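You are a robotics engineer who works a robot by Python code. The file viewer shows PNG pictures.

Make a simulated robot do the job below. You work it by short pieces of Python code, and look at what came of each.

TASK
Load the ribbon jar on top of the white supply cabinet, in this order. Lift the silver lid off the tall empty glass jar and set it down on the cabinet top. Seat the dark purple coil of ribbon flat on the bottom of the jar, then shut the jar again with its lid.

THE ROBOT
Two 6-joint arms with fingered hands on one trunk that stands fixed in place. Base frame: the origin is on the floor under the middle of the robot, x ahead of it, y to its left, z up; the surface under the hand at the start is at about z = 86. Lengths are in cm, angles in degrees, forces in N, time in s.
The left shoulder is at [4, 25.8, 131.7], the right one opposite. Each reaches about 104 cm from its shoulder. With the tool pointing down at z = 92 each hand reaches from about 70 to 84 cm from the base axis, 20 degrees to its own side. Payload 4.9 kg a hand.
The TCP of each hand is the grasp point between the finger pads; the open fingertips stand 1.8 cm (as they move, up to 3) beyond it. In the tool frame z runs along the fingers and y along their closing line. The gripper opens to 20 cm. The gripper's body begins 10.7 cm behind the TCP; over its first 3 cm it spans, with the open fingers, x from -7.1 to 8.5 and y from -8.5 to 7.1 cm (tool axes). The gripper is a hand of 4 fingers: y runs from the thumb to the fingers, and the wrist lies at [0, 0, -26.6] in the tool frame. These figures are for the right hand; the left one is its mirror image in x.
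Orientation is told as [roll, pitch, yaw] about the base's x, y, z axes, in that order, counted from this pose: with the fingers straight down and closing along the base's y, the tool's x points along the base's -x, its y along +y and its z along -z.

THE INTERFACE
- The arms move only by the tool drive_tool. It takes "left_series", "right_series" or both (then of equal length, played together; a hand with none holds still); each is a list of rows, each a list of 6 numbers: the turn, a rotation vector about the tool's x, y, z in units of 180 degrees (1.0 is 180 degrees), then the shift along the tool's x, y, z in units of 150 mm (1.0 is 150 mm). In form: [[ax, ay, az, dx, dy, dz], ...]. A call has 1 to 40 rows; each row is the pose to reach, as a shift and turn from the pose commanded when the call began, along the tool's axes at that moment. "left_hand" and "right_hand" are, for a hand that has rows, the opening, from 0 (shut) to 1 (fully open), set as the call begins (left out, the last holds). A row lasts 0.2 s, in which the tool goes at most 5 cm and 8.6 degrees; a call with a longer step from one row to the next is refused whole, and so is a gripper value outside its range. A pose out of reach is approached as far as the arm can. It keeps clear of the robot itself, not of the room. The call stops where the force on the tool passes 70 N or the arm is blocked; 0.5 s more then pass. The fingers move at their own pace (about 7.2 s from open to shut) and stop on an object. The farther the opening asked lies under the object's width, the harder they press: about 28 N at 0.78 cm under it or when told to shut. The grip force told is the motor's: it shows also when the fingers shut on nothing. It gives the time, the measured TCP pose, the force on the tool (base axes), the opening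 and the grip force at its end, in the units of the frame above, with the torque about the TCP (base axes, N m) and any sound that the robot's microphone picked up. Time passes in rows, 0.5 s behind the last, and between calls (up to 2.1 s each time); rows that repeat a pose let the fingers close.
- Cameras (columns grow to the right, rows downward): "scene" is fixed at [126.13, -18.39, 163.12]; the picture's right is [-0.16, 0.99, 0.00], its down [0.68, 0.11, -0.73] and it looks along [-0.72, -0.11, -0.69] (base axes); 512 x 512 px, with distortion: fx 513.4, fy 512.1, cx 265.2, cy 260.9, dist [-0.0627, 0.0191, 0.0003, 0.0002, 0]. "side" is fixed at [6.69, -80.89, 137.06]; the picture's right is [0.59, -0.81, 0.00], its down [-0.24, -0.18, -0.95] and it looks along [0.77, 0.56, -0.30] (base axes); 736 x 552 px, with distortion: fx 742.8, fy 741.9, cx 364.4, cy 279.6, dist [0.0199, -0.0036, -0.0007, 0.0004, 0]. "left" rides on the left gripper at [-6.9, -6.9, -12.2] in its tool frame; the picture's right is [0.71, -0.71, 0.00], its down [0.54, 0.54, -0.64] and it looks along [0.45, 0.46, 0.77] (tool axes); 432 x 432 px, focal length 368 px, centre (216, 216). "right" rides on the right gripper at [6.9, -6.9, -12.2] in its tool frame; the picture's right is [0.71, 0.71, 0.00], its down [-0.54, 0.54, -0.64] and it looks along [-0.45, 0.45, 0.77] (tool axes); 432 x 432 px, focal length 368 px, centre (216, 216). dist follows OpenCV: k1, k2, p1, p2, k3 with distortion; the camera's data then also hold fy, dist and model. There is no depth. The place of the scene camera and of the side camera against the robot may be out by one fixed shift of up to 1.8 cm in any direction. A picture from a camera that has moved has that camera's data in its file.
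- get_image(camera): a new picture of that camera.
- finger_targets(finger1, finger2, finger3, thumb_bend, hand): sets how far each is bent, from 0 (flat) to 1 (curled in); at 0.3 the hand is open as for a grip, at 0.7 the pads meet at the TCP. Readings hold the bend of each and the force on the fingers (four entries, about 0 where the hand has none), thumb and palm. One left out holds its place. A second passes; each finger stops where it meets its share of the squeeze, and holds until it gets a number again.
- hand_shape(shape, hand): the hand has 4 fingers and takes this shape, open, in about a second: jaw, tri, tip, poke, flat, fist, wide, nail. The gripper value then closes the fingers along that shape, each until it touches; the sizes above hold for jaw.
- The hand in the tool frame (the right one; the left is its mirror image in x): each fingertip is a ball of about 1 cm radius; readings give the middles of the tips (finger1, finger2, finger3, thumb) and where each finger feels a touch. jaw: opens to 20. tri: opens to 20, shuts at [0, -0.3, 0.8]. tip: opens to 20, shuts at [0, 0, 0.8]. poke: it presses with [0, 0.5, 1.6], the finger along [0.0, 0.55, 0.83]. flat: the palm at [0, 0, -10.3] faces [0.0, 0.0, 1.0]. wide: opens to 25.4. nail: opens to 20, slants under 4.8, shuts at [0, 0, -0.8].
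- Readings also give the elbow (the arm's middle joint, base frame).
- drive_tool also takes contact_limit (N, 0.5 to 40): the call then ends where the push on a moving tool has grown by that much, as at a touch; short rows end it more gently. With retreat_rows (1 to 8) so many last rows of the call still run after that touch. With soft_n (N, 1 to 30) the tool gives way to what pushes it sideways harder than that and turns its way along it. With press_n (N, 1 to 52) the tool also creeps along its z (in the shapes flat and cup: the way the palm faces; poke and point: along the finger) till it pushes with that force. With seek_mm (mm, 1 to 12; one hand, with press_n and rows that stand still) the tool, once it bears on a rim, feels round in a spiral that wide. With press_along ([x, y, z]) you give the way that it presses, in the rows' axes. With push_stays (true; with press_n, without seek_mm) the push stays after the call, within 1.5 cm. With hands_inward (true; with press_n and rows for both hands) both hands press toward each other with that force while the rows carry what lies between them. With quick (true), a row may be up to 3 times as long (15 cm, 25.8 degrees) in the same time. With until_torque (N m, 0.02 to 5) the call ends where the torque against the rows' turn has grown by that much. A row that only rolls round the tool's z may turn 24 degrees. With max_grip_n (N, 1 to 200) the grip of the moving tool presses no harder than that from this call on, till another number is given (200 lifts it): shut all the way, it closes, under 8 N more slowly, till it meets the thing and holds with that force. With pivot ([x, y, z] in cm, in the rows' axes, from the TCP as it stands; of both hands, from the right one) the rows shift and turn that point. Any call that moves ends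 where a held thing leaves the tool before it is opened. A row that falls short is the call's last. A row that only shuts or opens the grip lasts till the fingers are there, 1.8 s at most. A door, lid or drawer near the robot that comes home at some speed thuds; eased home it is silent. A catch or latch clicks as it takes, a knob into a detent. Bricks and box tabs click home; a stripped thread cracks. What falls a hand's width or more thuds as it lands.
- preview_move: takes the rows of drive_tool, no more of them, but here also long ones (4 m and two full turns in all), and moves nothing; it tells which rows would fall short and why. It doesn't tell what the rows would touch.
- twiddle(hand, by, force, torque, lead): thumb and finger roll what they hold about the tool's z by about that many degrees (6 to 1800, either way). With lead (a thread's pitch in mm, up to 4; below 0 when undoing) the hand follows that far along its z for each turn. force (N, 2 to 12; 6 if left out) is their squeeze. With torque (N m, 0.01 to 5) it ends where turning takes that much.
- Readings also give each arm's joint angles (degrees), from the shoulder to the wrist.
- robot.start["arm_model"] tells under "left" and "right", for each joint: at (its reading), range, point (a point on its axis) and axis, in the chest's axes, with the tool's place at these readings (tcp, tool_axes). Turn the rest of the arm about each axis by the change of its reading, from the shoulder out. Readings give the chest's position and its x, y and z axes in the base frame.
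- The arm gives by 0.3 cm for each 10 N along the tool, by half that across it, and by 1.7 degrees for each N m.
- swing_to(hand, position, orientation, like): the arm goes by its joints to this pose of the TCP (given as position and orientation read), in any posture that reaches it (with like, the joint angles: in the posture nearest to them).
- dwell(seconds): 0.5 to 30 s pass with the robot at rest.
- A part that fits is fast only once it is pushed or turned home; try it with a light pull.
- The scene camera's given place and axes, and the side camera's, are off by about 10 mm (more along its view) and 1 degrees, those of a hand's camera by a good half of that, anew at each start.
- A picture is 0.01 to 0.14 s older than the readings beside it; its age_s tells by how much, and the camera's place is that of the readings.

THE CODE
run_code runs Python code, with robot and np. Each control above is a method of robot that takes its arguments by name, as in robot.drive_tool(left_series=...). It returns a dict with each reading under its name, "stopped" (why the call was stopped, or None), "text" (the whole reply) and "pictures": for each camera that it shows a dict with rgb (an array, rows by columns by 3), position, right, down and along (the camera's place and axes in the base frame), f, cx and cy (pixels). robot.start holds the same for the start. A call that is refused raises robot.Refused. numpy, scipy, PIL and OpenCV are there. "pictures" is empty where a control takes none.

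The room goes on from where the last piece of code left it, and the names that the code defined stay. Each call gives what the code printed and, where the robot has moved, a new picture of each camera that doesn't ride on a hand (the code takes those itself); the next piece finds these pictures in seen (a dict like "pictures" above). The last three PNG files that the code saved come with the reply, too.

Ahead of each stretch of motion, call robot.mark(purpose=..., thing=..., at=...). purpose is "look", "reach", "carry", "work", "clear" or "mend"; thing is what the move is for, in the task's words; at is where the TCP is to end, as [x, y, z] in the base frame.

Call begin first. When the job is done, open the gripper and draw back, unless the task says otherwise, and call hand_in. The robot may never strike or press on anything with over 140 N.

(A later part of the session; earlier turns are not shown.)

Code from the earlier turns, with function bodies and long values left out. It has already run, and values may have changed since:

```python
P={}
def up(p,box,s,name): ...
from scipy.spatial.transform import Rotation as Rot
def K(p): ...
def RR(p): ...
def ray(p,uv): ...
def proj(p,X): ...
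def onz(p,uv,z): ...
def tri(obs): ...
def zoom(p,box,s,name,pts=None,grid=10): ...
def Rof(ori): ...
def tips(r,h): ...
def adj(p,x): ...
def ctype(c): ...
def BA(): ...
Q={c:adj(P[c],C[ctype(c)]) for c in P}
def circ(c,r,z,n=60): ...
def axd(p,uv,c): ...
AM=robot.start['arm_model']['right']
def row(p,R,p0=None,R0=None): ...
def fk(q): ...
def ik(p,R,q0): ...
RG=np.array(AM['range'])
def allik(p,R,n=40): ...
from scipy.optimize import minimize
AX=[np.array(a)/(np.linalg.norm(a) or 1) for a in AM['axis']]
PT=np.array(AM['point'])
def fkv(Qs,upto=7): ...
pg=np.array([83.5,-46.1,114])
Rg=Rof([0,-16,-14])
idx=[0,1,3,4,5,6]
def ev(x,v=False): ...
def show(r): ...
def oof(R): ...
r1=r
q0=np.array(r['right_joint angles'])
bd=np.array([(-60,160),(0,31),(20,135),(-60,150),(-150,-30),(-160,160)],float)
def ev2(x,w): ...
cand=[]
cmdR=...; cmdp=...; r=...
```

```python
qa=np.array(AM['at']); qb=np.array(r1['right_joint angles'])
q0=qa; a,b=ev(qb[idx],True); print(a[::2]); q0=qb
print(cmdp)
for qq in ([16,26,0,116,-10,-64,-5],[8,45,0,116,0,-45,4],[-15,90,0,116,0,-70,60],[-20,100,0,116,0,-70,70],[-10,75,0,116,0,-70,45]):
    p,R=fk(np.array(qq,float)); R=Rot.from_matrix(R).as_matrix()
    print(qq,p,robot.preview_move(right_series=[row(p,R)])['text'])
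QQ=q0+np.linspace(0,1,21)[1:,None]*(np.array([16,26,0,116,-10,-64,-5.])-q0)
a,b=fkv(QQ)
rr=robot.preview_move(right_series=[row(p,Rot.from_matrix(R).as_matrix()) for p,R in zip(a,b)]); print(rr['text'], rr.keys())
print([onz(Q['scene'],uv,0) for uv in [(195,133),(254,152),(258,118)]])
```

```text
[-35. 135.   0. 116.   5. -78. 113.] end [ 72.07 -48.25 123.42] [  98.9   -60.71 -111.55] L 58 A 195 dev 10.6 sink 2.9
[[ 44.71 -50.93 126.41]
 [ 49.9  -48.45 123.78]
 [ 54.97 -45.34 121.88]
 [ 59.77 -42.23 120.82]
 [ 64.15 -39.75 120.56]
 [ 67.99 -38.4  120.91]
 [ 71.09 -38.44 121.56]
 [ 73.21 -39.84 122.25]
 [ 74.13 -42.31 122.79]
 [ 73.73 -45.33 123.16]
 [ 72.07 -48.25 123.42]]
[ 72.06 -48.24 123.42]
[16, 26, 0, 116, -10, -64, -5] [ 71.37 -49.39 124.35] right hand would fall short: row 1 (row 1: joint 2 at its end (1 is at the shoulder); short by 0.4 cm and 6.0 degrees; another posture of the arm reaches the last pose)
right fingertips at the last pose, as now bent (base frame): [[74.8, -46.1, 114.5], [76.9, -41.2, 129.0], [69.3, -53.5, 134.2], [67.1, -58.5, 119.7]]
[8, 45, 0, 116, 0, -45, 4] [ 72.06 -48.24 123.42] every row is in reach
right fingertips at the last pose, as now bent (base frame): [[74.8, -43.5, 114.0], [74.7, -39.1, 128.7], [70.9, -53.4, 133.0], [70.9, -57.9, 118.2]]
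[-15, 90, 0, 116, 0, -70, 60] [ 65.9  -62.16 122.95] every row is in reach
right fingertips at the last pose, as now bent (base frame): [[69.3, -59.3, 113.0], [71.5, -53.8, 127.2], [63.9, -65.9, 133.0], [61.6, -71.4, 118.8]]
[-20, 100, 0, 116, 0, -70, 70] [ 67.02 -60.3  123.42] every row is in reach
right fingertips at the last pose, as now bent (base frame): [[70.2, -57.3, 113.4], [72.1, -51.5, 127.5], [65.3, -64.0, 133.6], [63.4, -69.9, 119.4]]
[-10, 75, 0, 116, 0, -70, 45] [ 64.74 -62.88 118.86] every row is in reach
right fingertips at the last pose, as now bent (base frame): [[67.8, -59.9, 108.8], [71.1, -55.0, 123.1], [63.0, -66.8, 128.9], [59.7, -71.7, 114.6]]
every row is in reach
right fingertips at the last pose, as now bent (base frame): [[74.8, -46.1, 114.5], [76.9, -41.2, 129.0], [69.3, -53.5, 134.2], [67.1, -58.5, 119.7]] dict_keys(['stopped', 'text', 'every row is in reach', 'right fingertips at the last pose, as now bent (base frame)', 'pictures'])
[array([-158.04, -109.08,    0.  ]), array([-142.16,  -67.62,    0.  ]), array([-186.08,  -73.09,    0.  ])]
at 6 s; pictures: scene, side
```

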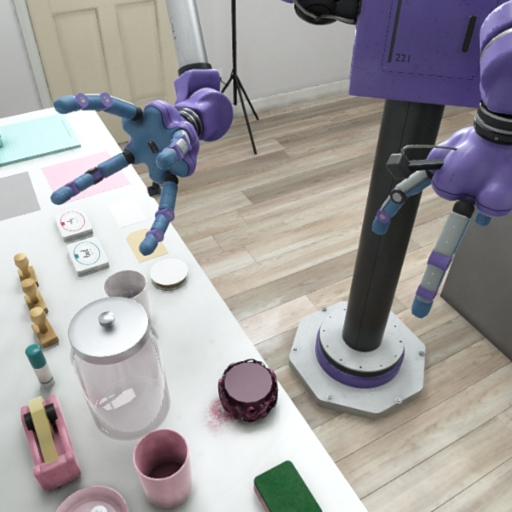

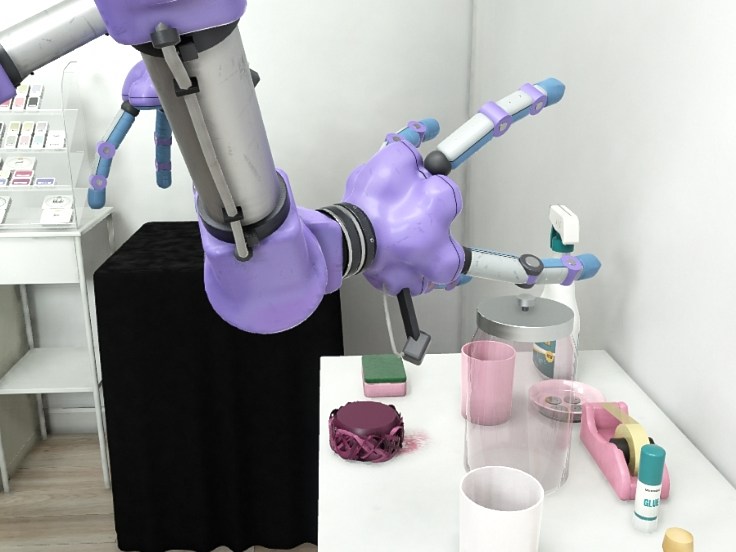

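```python
r=robot.hand_shape(shape='tip',hand='right'); show(r)
TP=np.array(r['right_fingertips'])
TH=16; YAW=-14; Rg=Rof([0,-TH,YAW]); pg=np.array([83.6,-46.1,114.5])
qg,e=ik(pg,Rg,[76,15,0,37,45,-121,-47]); print(qg,e)
def bez(x,s_):
    c1=np.zeros(7);c2=np.zeros(7);c1[idx]=x[:6];c2[idx]=x[6:]; s_=s_[:,None]
    return (1-s_)**3*q0+3*(1-s_)**2*s_*c1+3*(1-s_)*s_**2*c2+s_**3*qg
HP=np.vstack([TP,[[0,0,1],[8,-8,-12]]])
def clear(a,b):
    W=a[:,None]+np.einsum('nij,kj->nki',b,HP)
    dj=np.maximum(np.linalg.norm(W[...,:2]-[84.7,-46.3],axis=2)-6.5,W[...,2]-109.2)
    return np.minimum(dj,W[...,2]-98).min()
def cost(x):
    QQ=bez(x,np.linspace(0,1,31));a,b=fkv(QQ)
    E=(np.diff(a,axis=0)**2).sum()+((15*Rot.from_matrix(b[:-1].transpose(0,2,1)@b[1:]).magnitude())**2).sum()+.03*(np.diff(QQ,axis=0)**2).sum()
    return E+20*max(0,4-clear(a,b))**2+(np.maximum(0,QQ[:,3]-130)**2).sum()+(np.maximum(0,QQ[:,5]+45)**2).sum()
rs=minimize(cost,np.r_[[-10,70,125,0,-70,40],[25,25,120,30,-90,-25]],method='BFGS',options=dict(maxiter=80)); xb=rs.x
QQ=bez(xb,np.linspace(0,1,41));a,b=fkv(QQ); print(np.c_[QQ,a,b[:,:,2]][::3],clear(a,b))
rows=[row(p,Rot.from_matrix(R).as_matrix()) for p,R in zip(a[1:],b[1:])]
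print(robot.preview_move(right_series=rows)['text'])
```

```text
{'stopped': None, 't': 7.2, 'position': [72.08, -48.19, 123.42], 'orientation': [98.9, -60.7, -111.6], 'force': [-0.2, 0.4, -0.1], 'torque': [-0.02, 0.01, 0.0], 'opening': 19.97, 'grasp_force': 0.0, 'shape': 'tip', 'bend': [0.0, 0.3, 0.0, 0.3], 'finger forces': [0.0, 0.0, 0.0, 0.1, 0.0, 0.1], 'fingertips': [[14.33, -0.03, -1.09], [0.0, 10.94, 0.8], [-14.33, 0.0, -1.13], [-0.03, -11.05, 0.83]], 'joint angles': [-35.4, 135.0, 0.0, 116.0, 4.8, -78.3, 113.0], 'elbow': [21.88, -52.17, 151.36]}
[  77.11   15.06    0.     36.5    45.05 -121.27  -47.63] 0.0
[[ -35.4   135.      0.    116.      4.8   -78.2   112.9    72.07  -48.25  123.42    0.97   -0.24    0.08]
 [ -27.43  123.31    0.    118.86    5.65  -66.96   94.13   70.04  -50.76  122.48    0.96   -0.28   -0.04]
 [ -20.03  111.75    0.    121.31    9.24  -60.45   76.29   68.38  -51.39  122.01    0.95   -0.28   -0.12]
 [ -13.02  100.41    0.    123.07   14.92  -58.05   59.41   67.33  -51.29  122.08    0.95   -0.28   -0.16]
 [  -6.24   89.36    0.    123.88   22.07  -59.11   43.54   66.87  -51.17  122.3     0.94   -0.28   -0.19]
 [   0.49   78.69    0.    123.47   30.07  -63.01   28.73   66.97  -51.23  122.23    0.93   -0.29   -0.24]
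 [   7.33   68.47    0.    121.56   38.27  -69.11   15.01   67.65  -51.32  121.62    0.91   -0.28   -0.3 ]
 [  14.45   58.79    0.    117.9    46.06  -76.79    2.45   68.98  -51.22  120.52    0.88   -0.26   -0.39]
 [  22.03   49.72    0.    112.21   52.79  -85.42   -8.93   71.    -50.83  119.17    0.85   -0.21   -0.48]
 [  30.23   41.35    0.    104.22   57.85  -94.35  -19.07   73.68  -50.17  117.79    0.8    -0.15   -0.58]
 [  39.23   33.75    0.     93.66   60.61 -102.97  -27.93   76.87  -49.3   116.51    0.73   -0.09   -0.68]
 [  49.18   27.01    0.     80.27   60.43 -110.63  -35.46   80.19  -48.23  115.43    0.64   -0.04   -0.77]
 [  60.27   21.2     0.     63.78   56.68 -116.71  -41.62   82.89  -47.09  114.63    0.51   -0.01   -0.86]
 [  72.66   16.41    0.     43.92   48.73 -120.58  -46.37   83.88  -46.21  114.38    0.33   -0.04   -0.94]] 4.241567508666151
every row is in reach
right fingertips at the last pose, as now bent (base frame): [[69.9, -42.7, 111.6], [86.5, -35.6, 113.7], [96.7, -49.4, 119.5], [81.2, -56.8, 113.7]]
at 7 s; pictures: scene, side
```

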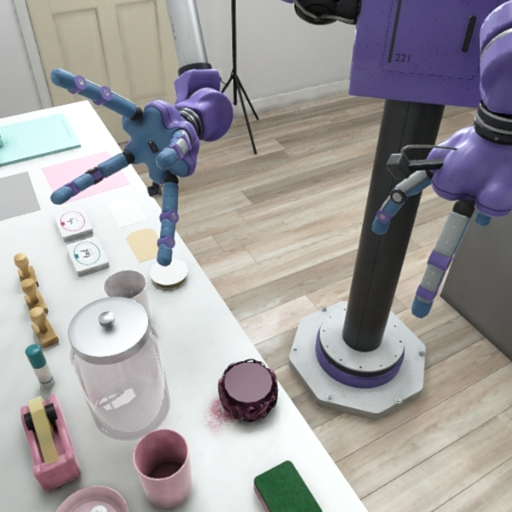

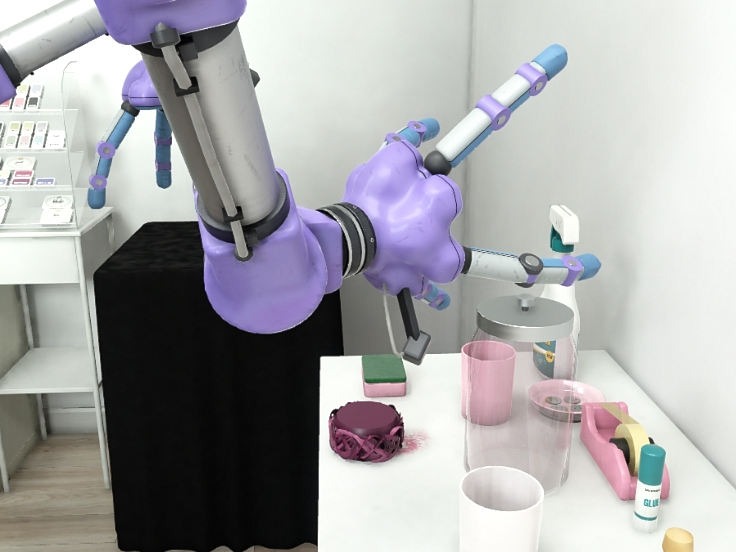

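```python
LOG=[]
def drive(poses,hand=None,**kw):
    global cmdp,cmdR
    rows=[row(p,R) for p,R in poses]
    if hand is not None: kw['right_hand']=float(hand)
    r=robot.drive_tool(right_series=rows,**kw)
    if r['stopped']: cmdp=np.array(r['right_position'],float);cmdR=Rof(r['right_orientation'])
    else: cmdp=np.array(poses[-1][0],float);cmdR=poses[-1][1]
    show(r); LOG.append(r); return r
poses=[(p,Rot.from_matrix(R).as_matrix()) for p,R in zip(a[1:],b[1:])]
r=drive(poses[:22],hand=0.24)
print(r['pictures'].keys())
if r['right_joint angles'][1]<80 and not r['stopped']:
    u=np.linspace(0,1,21)[1:]; s_=22/40+(18/40)*(u+0.25*np.sin(np.pi*u)*u)
    a2,b2=fkv(bez(xb,s_))
    ps=[(p,Rot.from_matrix(R).as_matrix()) for p,R in zip(a2,b2)]; ps[-1]=(pg,Rg)
    r=drive(ps)
    r2=robot.get_image(camera='right'); P['right2']=r2['pictures']['right']; zoom(P['right2'],(0,0,432,432),2,'a.png',grid=0)
```

```text
{'stopped': None, 't': 12.1, 'position': [69.45, -51.19, 120.08], 'orientation': [45.8, -53.2, -67.7], 'force': [-0.3, -1.1, -0.6], 'torque': [0.02, 0.04, 0.01], 'opening': 4.85, 'grasp_force': 0.1, 'shape': 'tip', 'bend': [0.0, 0.6, 0.0, 0.6], 'finger forces': [0.0, 0.1, 0.0, 0.1, 0.0, 0.0], 'fingertips': [[14.53, -0.07, -1.32], [-0.04, 3.43, 0.76], [-14.6, -0.01, -1.29], [-0.03, -3.41, 0.79]], 'joint angles': [-18.0, 123.9, 0.0, 116.3, 35.0, -42.5, 58.3], 'elbow': [13.45, -56.82, 150.45]}
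["right joints allow a turn about the tool's z of: [170.0, -170.0]"]
dict_keys([])
at 12 s; pictures: scene, side
```

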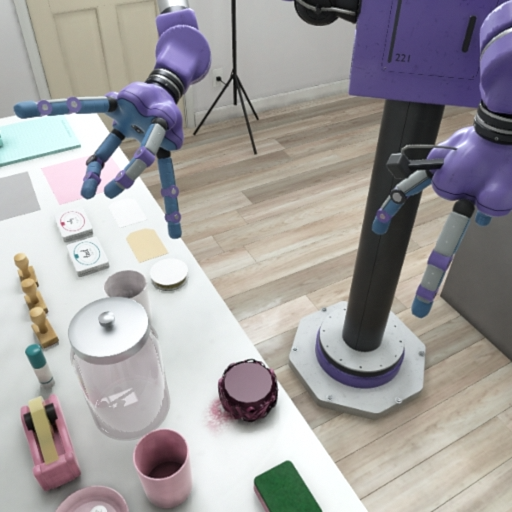

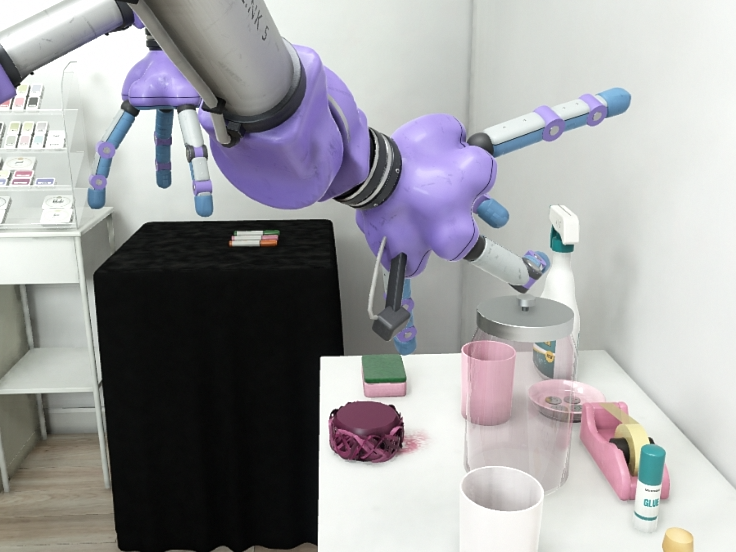

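```python
r3=r; P['scene3']=seen['scene'];P['side3']=seen['side']
q0=np.array(r['right_joint angles'])
for s_ in [.55,.6,.65,.7,.75,.8,.85,.9,1]:
    q=bez(xb,np.array([s_]))[0]
    # bez uses q0: rebuild with the earlier start
    q=q+(1-s_)**3*(qb-q0)
    a_,b_=ev(q[idx],True); print('    clear',clear(a_,b_).round(1))
rr=robot.get_image(camera='right'); P['right3']=rr['pictures']['right']; zoom(P['right3'],(0,0,432,432),2,'a.png',grid=0)
```

```text
[ 17.  56.   0. 116.  48. -80.  -1.] end [ 69.58 -51.13 120.09] [ 45.47 -53.22 -67.62] L 32 A 75 dev 7.7 sink 0.0
    clear 10.5
[ 22.  50.   0. 112.  53. -85.  -9.] end [ 71.   -50.83 119.17] [ 39.15 -51.33 -60.42] L 36 A 79 dev 9.9 sink 0.0
    clear 9.5
[ 27.  44.   0. 107.  56. -91. -16.] end [ 72.72 -50.42 118.24] [ 33.18 -48.95 -52.98] L 42 A 85 dev 12.6 sink 0.1
    clear 8.4
[ 33.  39.   0. 101.  59. -97. -22.] end [ 74.7  -49.9  117.35] [ 27.73 -46.08 -45.66] L 48 A 92 dev 15.7 sink 0.2
    clear 7.3
[  39.   34.    0.   94.   61. -103.  -28.] end [ 76.87 -49.3  116.51] [ 22.83 -42.72 -38.69] L 56 A 100 dev 19.2 sink 0.5
    clear 6.2
[  46.   29.    0.   85.   61. -108.  -33.] end [ 79.1  -48.6  115.77] [ 18.37 -38.8  -32.23] L 65 A 109 dev 23.3 sink 1.0
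    clear 5.1
[  53.   25.    0.   75.   60. -113.  -38.] end [ 81.2  -47.85 115.12] [ 14.16 -34.23 -26.43] L 75 A 119 dev 27.8 sink 1.5
    clear 4.1
[  60.   21.    0.   64.   57. -117.  -42.] end [ 82.89 -47.09 114.63] [  9.93 -28.93 -21.37] L 88 A 130 dev 32.8 sink 2.4
    clear 3.2
[  77.   15.    0.   36.   45. -121.  -48.] end [ 83.6 -46.1 114.5] [  0. -16. -14.] L 118 A 154 dev 44.3 sink 5.3
    clear 0.8
at 12 s; pictures: a.png
```

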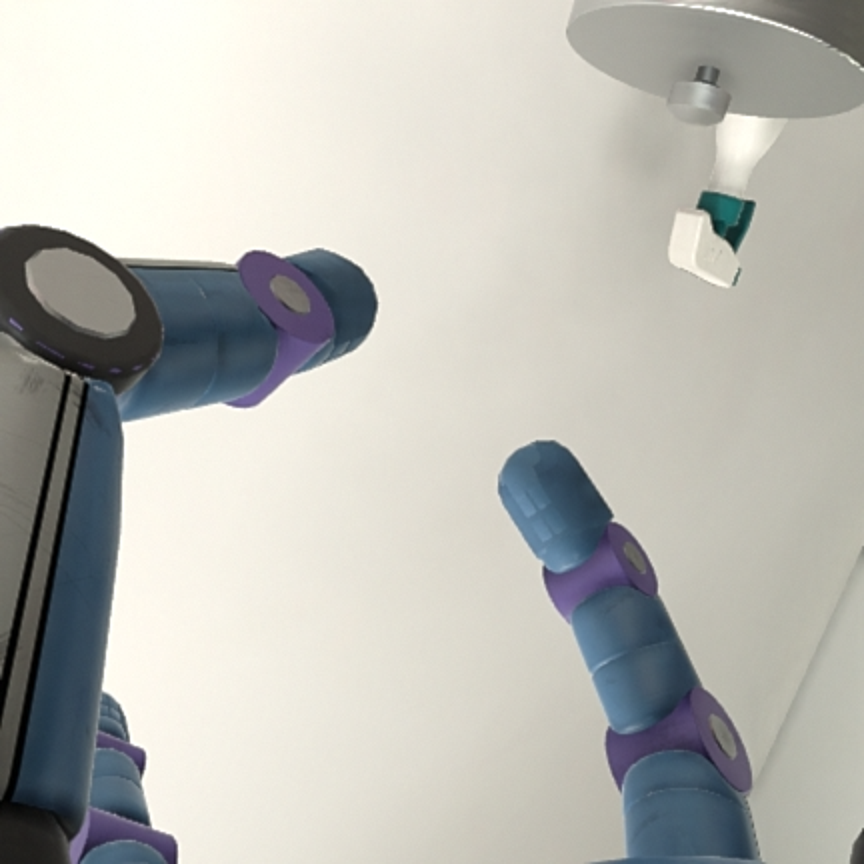

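```python
q,e=ik(cmdp,cmdR,[17,56,0,116,48,-80,-1]);print(q,e)
try:
    r=robot.swing_to(hand='right',position=[float(v) for v in cmdp],orientation=oof(cmdR),like=[float(v) for v in q]); show(r)
except robot.Refused as ex: print('refused',ex)
```

```text
[ 16.92  55.69   0.   116.24  48.45 -79.59  -1.48] 0.0
{'stopped': None, 't': 12.5, 'position': [69.47, -51.17, 120.1], 'orientation': [45.8, -53.2, -67.7], 'force': [1.1, -0.7, 0.1], 'torque': [-0.01, -0.03, 0.0], 'opening': 4.85, 'grasp_force': 0.1, 'shape': 'tip', 'bend': [0.0, 0.6, 0.0, 0.6], 'finger forces': [0.0, 0.0, 0.0, 0.0, 0.0, 0.1], 'fingertips': [[14.53, -0.07, -1.32], [-0.04, 3.43, 0.76], [-14.6, -0.01, -1.29], [-0.03, -3.41, 0.79]], 'joint angles': [-18.0, 123.8, 0.0, 116.3, 35.0, -42.5, 58.2], 'elbow': [13.42, -56.85, 150.61]}
at 13 s; pictures: scene, side
```

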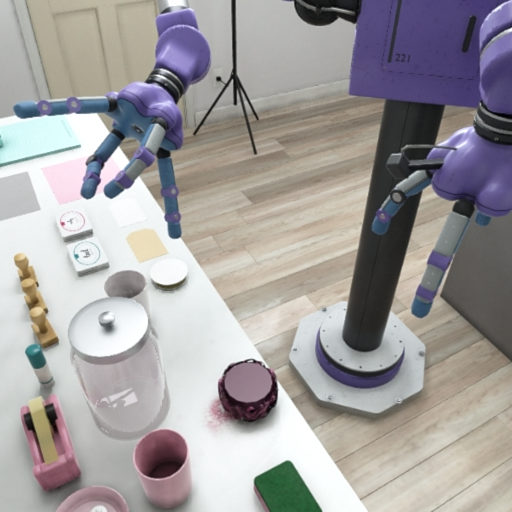

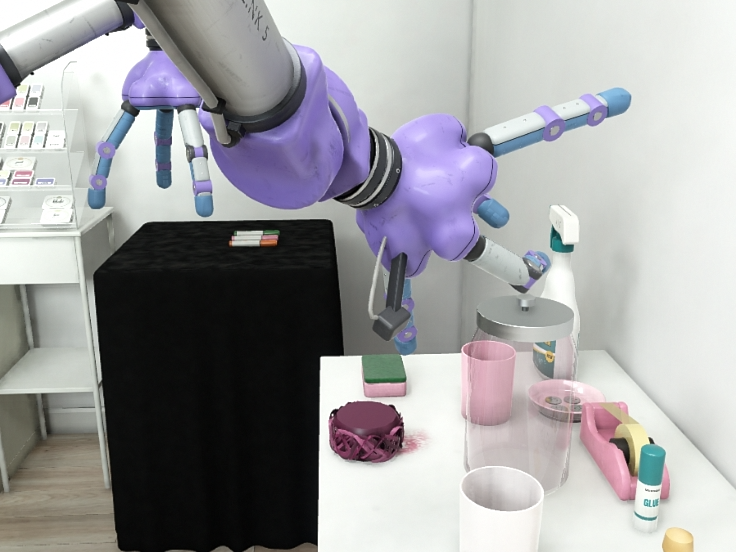

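```python
q0=np.array(r['right_joint angles'])
def rod(a,t):
    Kx=np.array([[0,-a[2],a[1]],[a[2],0,-a[0]],[-a[1],a[0],0]]); return np.eye(3)+np.sin(t)*Kx+(1-np.cos(t))*Kx@Kx
TA=Rot.from_matrix(np.array(AM['tool_axes']).T).as_matrix()
def fkj(q):
    R=np.eye(3);t=np.zeros(3);ax=[];pt=[]
    for i in idx:
        ax.append(R@AX[i]);pt.append(R@PT[i]+t)
        Ri=rod(AX[i],np.radians(q[i]-AM['at'][i]));t=t+R@(PT[i]-Ri@PT[i]);R=R@Ri
    p=R@np.array(AM['tcp'])+t; ax=np.array(ax)
    return p+[0,0,131.7],R@TA,np.vstack([np.cross(ax,p-np.array(pt)).T/100,ax.T])
def sim(poses,q,lam,w,it):
    q=q.copy();out=[];W=np.array([1,1,1,w,w,w])
    for p,R in poses:
        for k in range(it):
            a,b,J=fkj(q);E=R@b.T;e=np.r_[(p-a)/100,.5*np.array([E[2,1]-E[1,2],E[0,2]-E[2,0],E[1,0]-E[0,1]])]*W;J=J*W[:,None]
            d=J.T@np.linalg.solve(J@J.T+lam**2*np.eye(6),e); d*=min(1,.15/(np.abs(d).max()+1e-9))
            q[idx]+=np.degrees(d); q=np.clip(q,RG[:,0],RG[:,1])
        out.append(q.copy())
    return np.array(out)
VAR=[(l,w,it) for l in(.003,.01,.03,.06) for w in(.15,.5,1) for it in(4,20,60)]
for v in VAR:
    o=sim(poses[:22],qb,*v); print(v,o[:,1].min().round(0),o[-1,1].round(0),end=' | ')
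print()
bd=np.array([(-60,160),(0,24),(20,135),(-60,150),(-150,-30),(-160,160)],float)
def ev3(x,lim):
    q=np.zeros(7);q[idx]=x; s_=np.linspace(0,1,21)[:,None]
    a,b=fkv(q0+s_*(q-q0))
    dev=np.linalg.norm(a-a[0]-s_*(a[-1]-a[0]),axis=1).max()
    L=np.linalg.norm(np.diff(a,axis=0),axis=1).sum()+np.linalg.norm(pg-a[-1])
    A=Rot.from_matrix(b[:-1].transpose(0,2,1)@b[1:]).magnitude().sum()+Rot.from_matrix(b[-1].T@Rg).magnitude()
    return L+15*A+10*max(0,dev-lim)+10*max(0,118.5-a[:,2].min())+10*max(0,8-clear(a,b))
cand=[]
for lim in [11,8]:
    rs=min([minimize(ev3,st,args=(lim,),bounds=bd,method='Nelder-Mead',options=dict(maxfev=1500)) for st in ([20,22,120,30,-90,-20],[15,22,115,0,-60,10])],key=lambda r:r.fun); ev(rs.x,True); cand.append(rs.x)
```

```text
(0.003, 0.15, 4) 91.0 124.0 | (0.003, 0.15, 20) 91.0 124.0 | (0.003, 0.15, 60) 91.0 124.0 | (0.003, 0.5, 4) 91.0 124.0 | (0.003, 0.5, 20) 91.0 124.0 | (0.003, 0.5, 60) 91.0 124.0 | (0.003, 1, 4) 91.0 124.0 | (0.003, 1, 20) 91.0 124.0 | (0.003, 1, 60) 91.0 124.0 | (0.01, 0.15, 4) 94.0 124.0 | (0.01, 0.15, 20) 92.0 124.0 | (0.01, 0.15, 60) 91.0 124.0 | (0.01, 0.5, 4) 93.0 124.0 | (0.01, 0.5, 20) 91.0 124.0 | (0.01, 0.5, 60) 91.0 124.0 | (0.01, 1, 4) 93.0 124.0 | (0.01, 1, 20) 91.0 124.0 | (0.01, 1, 60) 91.0 124.0 | (0.03, 0.15, 4) 98.0 124.0 | (0.03, 0.15, 20) 94.0 124.0 | (0.03, 0.15, 60) 93.0 124.0 | (0.03, 0.5, 4) 96.0 124.0 | (0.03, 0.5, 20) 93.0 124.0 | (0.03, 0.5, 60) 92.0 124.0 | (0.03, 1, 4) 96.0 124.0 | (0.03, 1, 20) 93.0 124.0 | (0.03, 1, 60) 92.0 124.0 | (0.06, 0.15, 4) 103.0 124.0 | (0.06, 0.15, 20) 97.0 124.0 | (0.06, 0.15, 60) 95.0 124.0 | (0.06, 0.5, 4) 100.0 124.0 | (0.06, 0.5, 20) 95.0 124.0 | (0.06, 0.5, 60) 94.0 124.0 | (0.06, 1, 4) 99.0 124.0 | (0.06, 1, 20) 95.0 124.0 | (0.06, 1, 60) 93.0 124.0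 | 
[ 15.  24.   0. 118.   7. -68. -15.] end [ 72.33 -43.91 119.74] [ 72.01 -63.72 -94.56] L 30 A 91 dev 4.6 sink 1.1
[ 15.  24.   0. 118.   7. -68. -15.] end [ 72.26 -43.87 119.76] [ 72.02 -63.78 -94.58] L 30 A 91 dev 4.5 sink 1.1
at 13 s; pictures: none, as the robot has not moved
```

```python
for qq in ([22,24,0,114,20,-78,-22],[15,24,0,118,7,-68,-15]):
    q=np.array(qq,float); a_,b_=ev(q[idx],True); p=a_[-1];R=Rot.from_matrix(b_[-1]).as_matrix(); print(clear(a_,b_))
    try:
        r=robot.swing_to(hand='right',position=[float(v) for v in p],orientation=oof(R),like=[float(v) for v in q]); show(r)
        cmdp=p;cmdR=R; break
    except robot.Refused as ex: print('refused',ex)
```

```text
[ 22.  24.   0. 114.  20. -78. -22.] end [ 74.47 -43.65 119.26] [ 51.76 -63.48 -73.13] L 35 A 84 dev 7.3 sink 0.9
7.841836033577607
refused it found no way there; nothing moved
[ 15.  24.   0. 118.   7. -68. -15.] end [ 72.27 -43.95 119.39] [ 71.75 -64.01 -94.36] L 30 A 91 dev 4.5 sink 1.0
7.7094926739140135
refused it found no way there; nothing moved
at 13 s; pictures: scene, side
```

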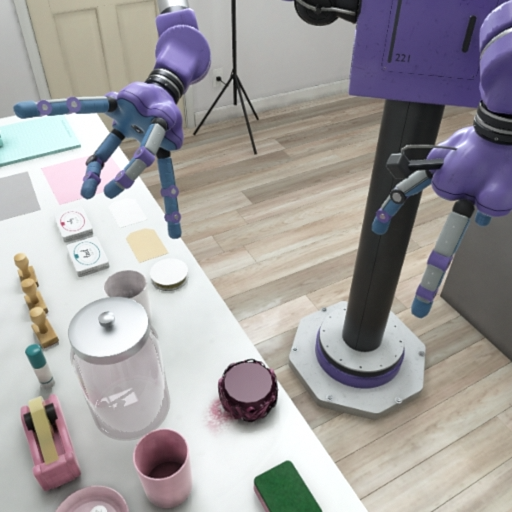

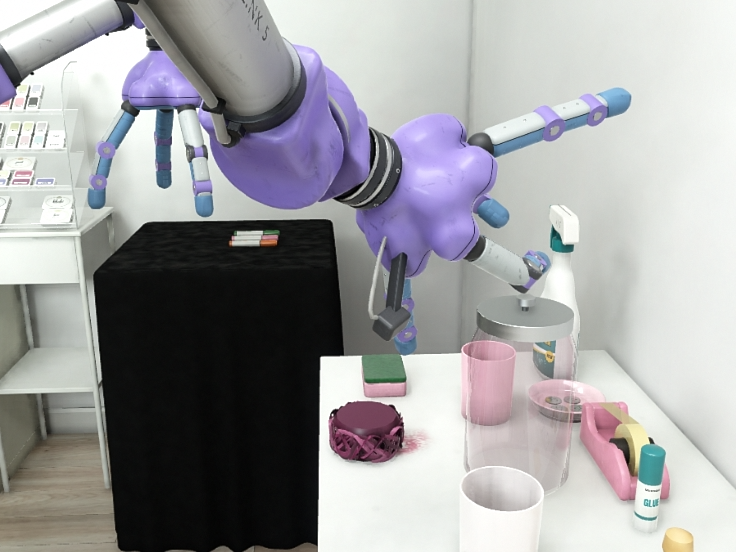

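```python
def wrist(p,R): return p-26.57*R[:,2]
def bdist(w):
    r_=np.hypot(w[0]-4,w[2]-131.7); return np.hypot(r_,w[1]+25.81+37.45)
for q4 in (100,110,120,130):
    p,R=fk(np.array([0,90,0,q4,35,-60,10.])); print(q4,bdist(wrist(p,R)),wrist(p,R))
print('now',wrist(cmdp,cmdR),bdist(wrist(cmdp,cmdR)),cmdR)
B0=bdist(wrist(p,R))
def wpose(y,el,off,R):
    r_=np.sqrt((B0+off)**2-(y+63.26)**2); w=np.array([4+r_*np.cos(np.radians(el)),y,131.7+r_*np.sin(np.radians(el))]); return w+26.57*R[:,2],R
def lin(p0,R0,p1,R1,n,ease=True):
    rv=Rot.from_matrix(R0.T@R1).as_rotvec(); u=np.linspace(0,1,n+1)[1:]
    if ease: u=.4*u+.6*(3*u**2-2*u**3)
    return [(np.array(p0)+(np.array(p1)-p0)*s,R0@Rot.from_rotvec(rv*s).as_matrix()) for s in u]
def rz(a): return Rot.from_euler('z',a,degrees=True).as_matrix()
R1=Rof([0,-52,-14])@rz(-14); p1,_=wpose(-44,7,-.8,R1); print(p1)
S1=lin(cmdp,cmdR,p1,R1,9)
S2=[wpose(-44+.1*k,7-.7*k,off,Rof([0,-52-.5*k,-14])@rz(-14+4*k)) for k,off in enumerate([-.8,-.6,-.3,0,.3,.8,1.5,2.5],1)]
print(S2[-1][0])
def sim2(poses,q,lam,w,it,kb):
    qh=np.array(AM['at']);q=q.copy();out=[];W=np.array([1,1,1,w,w,w])
    for p,R in poses:
        for k in range(it):
            a,b,J=fkj(q);E=R@b.T;e=np.r_[(p-a)/100,.5*np.array([E[2,1]-E[1,2],E[0,2]-E[2,0],E[1,0]-E[0,1]])]*W;J=J*W[:,None]
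            Jp=J.T@np.linalg.inv(J@J.T+lam**2*np.eye(6));d=Jp@e+kb*(np.eye(6)-Jp@J)@np.radians(qh-q)[idx]; d*=min(1,.15/(np.abs(d).max()+1e-9))
            q[idx]+=np.degrees(d); q=np.clip(q,RG[:,0],RG[:,1])
        out.append(q.copy())
    return np.array(out)
for kb in (0,.005):
  for v in VAR:
    o=sim2(S1+[S1[-1]]*4+S2,q0,*v,kb); print(int(o[12,1].round()),int(o[-1,1].round()),end=' | ')
  print()
print(o[12],o[-1])
S3=lin(*S2[-1],pg,Rg,18)
print(robot.preview_move(right_series=[row(*x) for x in S1+S2+S3])['text'])
print(clear(np.array([x[0] for x in S1+S2+S3]),np.array([x[1] for x in S1+S2+S3])))
```

```text
100 43.19683755474718 [ 47.03 -59.45 131.71]
110 43.123587203359634 [ 45.79 -52.6  131.7 ]
120 42.9601748492623 [ 43.37 -46.07 131.7 ]
130 42.7105695039553 [ 39.86 -40.06 131.7 ]
now [ 46.38 -44.54 131.24] 46.33300562163922 [[-0.23  0.43  0.87]
 [ 0.55  0.79 -0.25]
 [-0.8   0.43 -0.42]]
[ 61.26 -49.07 119.88]
[ 65.88 -48.53 117.83]
86 60 | 87 60 | 87 60 | 86 60 | 86 60 | 86 60 | 86 60 | 86 60 | 86 60 | 89 60 | 89 60 | 89 60 | 85 60 | 85 60 | 85 60 | 85 60 | 84 60 | 84 60 | 90 61 | 90 60 | 90 60 | 90 60 | 90 60 | 90 60 | 90 60 | 90 60 | 90 60 | 93 69 | 90 60 | 90 60 | 90 62 | 90 60 | 90 60 | 90 61 | 90 60 | 90 60 | 
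87 60 | 88 60 | 88 60 | 86 60 | 86 60 | 86 60 | 86 60 | 86 60 | 86 60 | 89 120 | 89 120 | 89 120 | 87 120 | 86 120 | 86 120 | 87 120 | 86 120 | 86 120 | 92 118 | 92 120 | 92 120 | 91 120 | 91 120 | 91 120 | 91 120 | 91 120 | 91 120 | 99 105 | 98 120 | 98 120 | 94 115 | 93 120 | 93 120 | 93 117 | 93 120 | 93 120 | 
[  5.58  92.99   0.   124.12  72.88 -71.19 -25.53] [-13.09 120.26   0.   120.27  53.96 -43.86  29.5 ]
right hand would fall short: row 6, 7, 8, 9, 10, 11, 12 (row 6: the arm can't take that pose from this posture; short by 0.4 cm and 2.0 degrees; another posture of the arm reaches the last pose)
right fingertips at the last pose, as now bent (base frame): [[69.6, -42.6, 111.7], [84.6, -42.9, 113.7], [96.9, -49.4, 119.8], [83.0, -49.5, 113.7]]
4.338738304061678
at 13 s; pictures: scene, side
```

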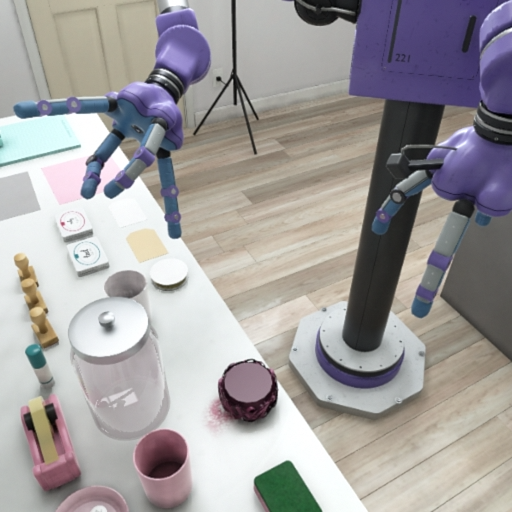

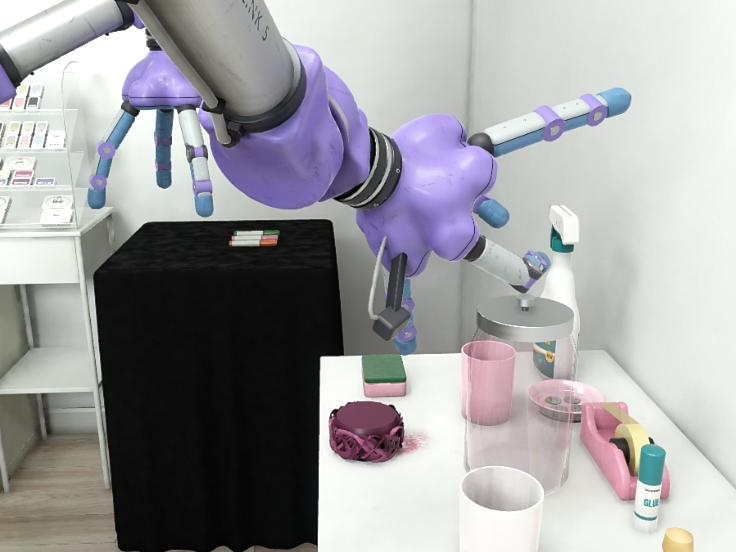

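```python
def mkS2(offs,dr,de): return [wpose(-44+.1*k,7-de*k,off,Rof([0,-52,-14])@rz(-14+dr*k)) for k,off in enumerate(offs,1)]
def dens(p0,ps):
    o=[]
    for x in ps: o+=lin(*p0,*x,2,False); p0=x
    return o
VAR2=[(l,w,it) for l in(.01,.03,.06) for w in(.15,.5,1) for it in(3,15)]
st={(v,kb):sim2(S1+[S1[-1]]*4,q0,*v,kb)[-1] for v in VAR2 for kb in(0,.002,.01)}
for offs,dr,de in [([-.3,.2,1,2.5],8,1.5),([.2,.6,1.4,2.5],8,1.5),([.2,.6,1.4,2.5],8,2.2),([.5,1.5,3],8,2.5),([.2,.4,.7,1.3,2.5],8,1.6),([1,3],16,3)]:
    s2=mkS2(offs,dr,de); print(offs,dr,de,s2[-1][0])
    for kb in (0,.002,.01): print('  ',[int(sim2(dens(S1[-1],s2),st[v,kb],*v,kb)[-1,1]) for v in VAR2])
    print('  ',robot.preview_move(right_series=[row(*x) for x in S1+s2+lin(*s2[-1],pg,Rg,18)])['text'][:90])
```

```text
[-0.3, 0.2, 1, 2.5] 8 1.5 [ 65.02 -48.67 116.05]
   [60, 60, 60, 60, 60, 60, 61, 60, 60, 60, 60, 60, 74, 60, 63, 60, 62, 60]
   [60, 119, 60, 119, 60, 119, 62, 119, 60, 119, 60, 119, 85, 119, 70, 119, 68, 119]
   [119, 119, 119, 119, 119, 119, 119, 119, 119, 119, 119, 119, 113, 120, 118, 120, 118, 120]
   right hand would fall short: row 6, 7, 8, 9, 10 (row 6: the arm can't take that pose from 
[0.2, 0.6, 1.4, 2.5] 8 1.5 [ 65.02 -48.67 116.05]
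   [60, 60, 60, 60, 60, 60, 60, 60, 60, 60, 60, 60, 73, 60, 61, 60, 61, 60]
   [60, 119, 60, 60, 60, 60, 61, 119, 60, 119, 60, 119, 88, 119, 66, 119, 64, 119]
   [119, 119, 60, 119, 60, 119, 119, 119, 119, 119, 119, 119, 115, 120, 119, 120, 119, 120]
   right hand would fall short: row 6, 7, 8, 9 (row 6: the arm can't take that pose from this
[0.2, 0.6, 1.4, 2.5] 8 2.2 [ 65.01 -48.67 114.06]
   [60, 60, 60, 60, 60, 60, 60, 60, 60, 60, 60, 60, 70, 60, 61, 60, 61, 60]
   [60, 119, 60, 60, 60, 60, 61, 119, 60, 119, 60, 119, 82, 119, 63, 119, 62, 119]
   [119, 119, 60, 119, 60, 119, 119, 119, 119, 119, 119, 119, 114, 120, 118, 120, 119, 120]
   right hand would fall short: row 6, 7, 8, 9 (row 6: the arm can't take that pose from this
[0.5, 1.5, 3] 8 2.5 [ 65.63 -48.77 114.98]
   [57, 57, 57, 57, 57, 57, 58, 57, 57, 57, 57, 57, 71, 57, 58, 57, 58, 57]
   [57, 57, 57, 57, 57, 57, 58, 122, 57, 122, 57, 122, 85, 122, 62, 122, 60, 122]
   [122, 122, 57, 57, 57, 57, 121, 122, 122, 122, 122, 122, 117, 122, 121, 122, 121, 122]
   right hand would fall short: row 6, 7, 8, 9 (row 6: the arm can't take that pose from this
[0.2, 0.4, 0.7, 1.3, 2.5] 8 1.6 [ 64.97 -48.57 114.63]
   [60, 60, 60, 60, 60, 60, 60, 60, 60, 60, 60, 60, 68, 60, 61, 60, 60, 60]
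   [60, 119, 60, 60, 60, 60, 61, 119, 60, 119, 60, 119, 83, 119, 63, 119, 61, 119]
   [119, 119, 60, 119, 60, 119, 119, 119, 119, 119, 119, 119, 115, 120, 118, 120, 119, 120]
   right hand would fall short: row 6, 7, 8, 9 (row 6: the arm can't take that pose from this
[1, 3] 16 3 [ 65.67 -48.87 116.06]
   [57, 57, 57, 57, 57, 57, 58, 57, 57, 57, 57, 57, 74, 58, 60, 57, 59, 57]
   [58, 58, 57, 121, 57, 121, 59, 58, 58, 122, 58, 122, 82, 121, 65, 122, 63, 122]
   [121, 121, 121, 121, 121, 121, 120, 122, 121, 122, 122, 122, 110, 122, 118, 122, 119, 122]
   right hand would fall short: row 6, 7, 8, 9 (row 6: the arm can't take that pose from this
at 13 s; pictures: scene, side
```

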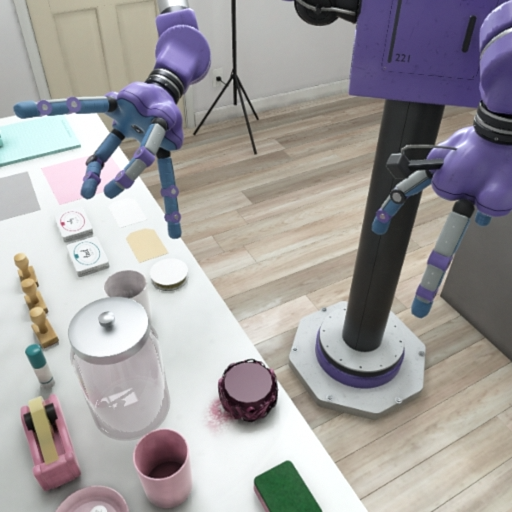

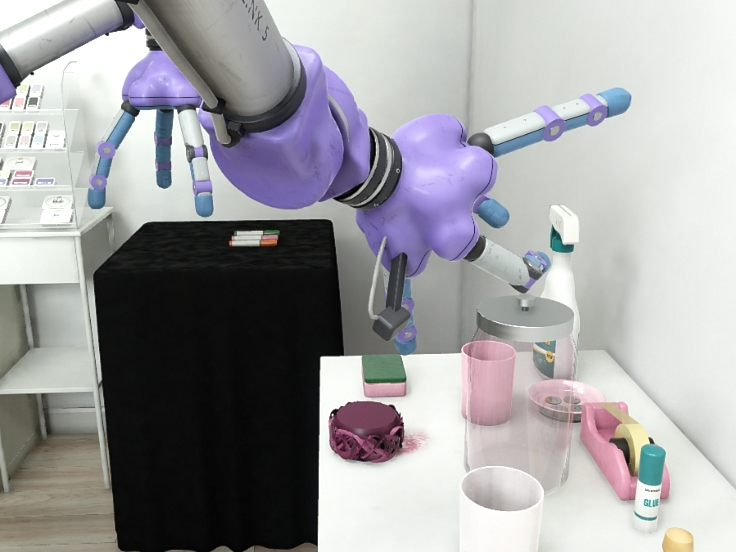

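```python
p1,_=wpose(-44,7,-.5,R1)
r=drive(lin(cmdp,cmdR,p1,R1,10)); print(p1,oof(R1))
```

```text
{'stopped': None, 't': 14.4, 'position': [63.65, -49.27, 120.04], 'orientation': [-4.2, -54.9, -7.9], 'force': [1.2, 0.3, 0.1], 'torque': [0.02, 0.04, 0.02], 'opening': 4.85, 'grasp_force': 0.1, 'shape': 'tip', 'bend': [0.0, 0.6, 0.0, 0.6], 'finger forces': [0.0, 0.0, 0.0, 0.0, 0.0, 0.1], 'fingertips': [[14.53, -0.07, -1.32], [-0.04, 3.43, 0.76], [-14.6, -0.01, -1.29], [-0.03, -3.41, 0.79]], 'joint angles': [4.5, 91.4, 0.0, 122.6, 67.7, -67.1, -16.4], 'elbow': [7.26, -63.26, 132.61]}
["right hand out of reach, approached as far as the arm can: row 8 (row 8: the arm can't take that pose from this posture; short by 0.9 cm and 5.0 degrees)", "right joints allow a turn about the tool's z of: [190.0, -160.0]"]
[ 61.6  -49.07 119.92] [-17.20492498982231, -49.87172752955884, 8.046756625508158]
at 14 s; pictures: scene, side
```

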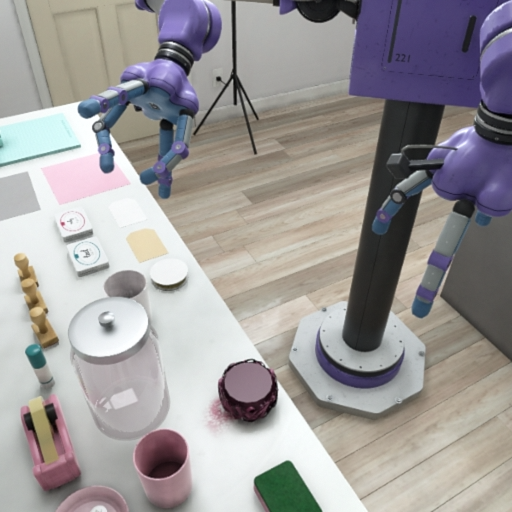

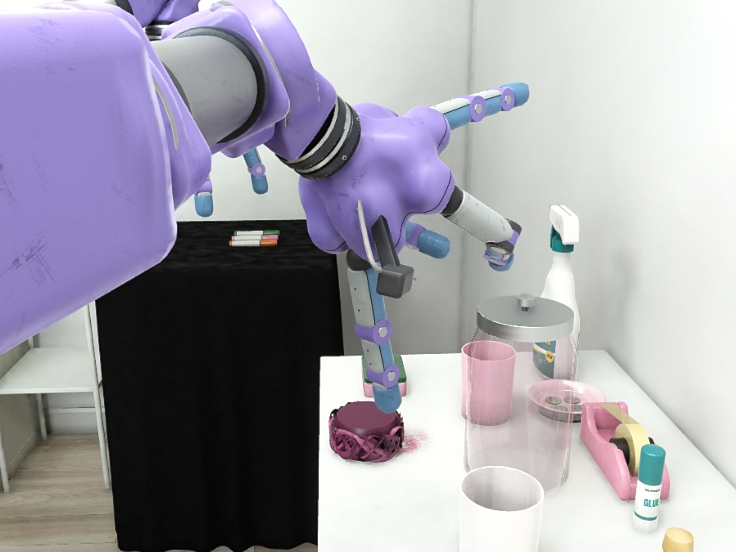

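```python
r4=r; P['scene4']=seen['scene'];P['side4']=seen['side']
P['right4']=robot.get_image(camera='right')['pictures']['right']; zoom(P['right4'],(0,0,432,432),2,'a.png',grid=0)
q0=np.array(r['right_joint angles']); cmdp=np.array(r['right_position']);cmdR=Rof(r['right_orientation'])
print(robot.preview_move(right_series=[[0,0,0,0,0,0]])['text'],tips(r,'right'))
w0=wrist(cmdp,cmdR); el0=np.degrees(np.arctan2(w0[2]-131.7,w0[0]-4)); off0=bdist(w0)-B0; print(w0,el0,off0,fk(q0)[0])
def mkS2(offs,dr,de,dp=0): return [wpose(w0[1],el0-de*k,off0+off,cmdR@Rot.from_rotvec(np.radians([0,-dp*k,dr*k])).as_matrix()) for k,off in enumerate(offs,1)]
for offs,dr,de,dp in [([.3,1,2],8,2,0),([.3,1,2],7,2.3,2),([.4,1.3],8,2.5,0),([.15,.5,1.2],8,2,0),([.3,1,2],5,2.3,0)]:
    s2=mkS2(offs,dr,de,dp); print(offs,dr,de,s2[-1][0])
    for kb in (0,.002,.01): print('  ',[int(sim2(dens((cmdp,cmdR),s2),q0,*v,kb)[-1,1]) for v in VAR2])
    print('  ',robot.preview_move(right_series=[row(*x) for x in s2+lin(*s2[-1],pg,Rg,18)])['text'][:90])
```

```text
every row is in reach
right fingertips at the last pose, as now bent (base frame): [[54.3, -48.0, 108.7], [65.0, -46.2, 119.3], [70.9, -50.3, 132.7], [63.6, -52.9, 119.6]] [[ 54.31 -47.95 108.91]
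 [ 64.95 -46.05 119.49]
 [ 70.93 -50.2  132.73]
 [ 63.63 -52.76 119.76]]
[ 42.44 -44.36 135.28] 5.315631105872536 0.27537392248892445 [ 63.63 -49.36 119.98]
[0.3, 1, 2] 8 2 [ 66.03 -49.27 115.98]
   [117, 117, 117, 117, 117, 117, 63, 62, 62, 117, 62, 117, 72, 62, 64, 62, 63, 62]
   [117, 117, 117, 117, 117, 117, 63, 117, 62, 117, 116, 117, 77, 117, 69, 117, 68, 117]
   [117, 117, 117, 117, 117, 117, 117, 117, 117, 117, 117, 117, 107, 118, 115, 118, 116, 118]
   every row is in reach
right fingertips at the last pose, as now bent (base frame): [[69.7,
[0.3, 1, 2] 7 2.3 [ 67.35 -49.95 117.66]
   [62, 117, 117, 117, 117, 117, 62, 62, 62, 62, 62, 62, 69, 62, 63, 62, 63, 62]
   [117, 117, 117, 117, 117, 117, 63, 117, 62, 117, 62, 117, 73, 117, 65, 117, 64, 117]
   [117, 117, 117, 117, 117, 117, 116, 117, 117, 117, 117, 117, 102, 118, 114, 118, 115, 118]
   every row is in reach
right fingertips at the last pose, as now bent (base frame): [[69.7,
[0.4, 1.3] 8 2.5 [ 65.26 -49.27 116.68]
   [112, 112, 112, 112, 112, 112, 72, 67, 67, 67, 67, 112, 80, 68, 77, 67, 76, 67]
   [112, 112, 112, 112, 112, 112, 76, 112, 70, 112, 74, 112, 83, 111, 82, 112, 82, 112]
   [112, 112, 112, 112, 112, 112, 109, 113, 112, 113, 112, 113, 98, 114, 105, 114, 106, 114]
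   every row is in reach
right fingertips at the last pose, as now bent (base frame): [[69.7,
[0.15, 0.5, 1.2] 8 2 [ 65.14 -49.27 115.99]
   [68, 111, 111, 111, 111, 111, 69, 68, 68, 68, 68, 68, 77, 68, 72, 68, 71, 68]
   [111, 111, 111, 111, 111, 111, 72, 111, 68, 111, 68, 111, 81, 111, 78, 112, 77, 112]
   [111, 111, 111, 111, 111, 111, 110, 112, 112, 112, 112, 112, 102, 114, 109, 113, 109, 113]
   every row is in reach
right fingertips at the last pose, as now bent (base frame): [[69.7,
[0.3, 1, 2] 5 2.3 [ 66.02 -49.27 115.33]
   [117, 117, 117, 117, 117, 117, 63, 62, 62, 117, 62, 117, 73, 62, 65, 62, 64, 62]
   [117, 117, 117, 117, 117, 117, 64, 117, 117, 117, 117, 117, 79, 117, 74, 117, 74, 117]
   [117, 117, 117, 117, 117, 117, 117, 117, 117, 117, 117, 117, 109, 118, 116, 118, 116, 118]
   every row is in reach
right fingertips at the last pose, as now bent (base frame): [[69.7,
at 14 s; pictures: scene, side, a.png
```

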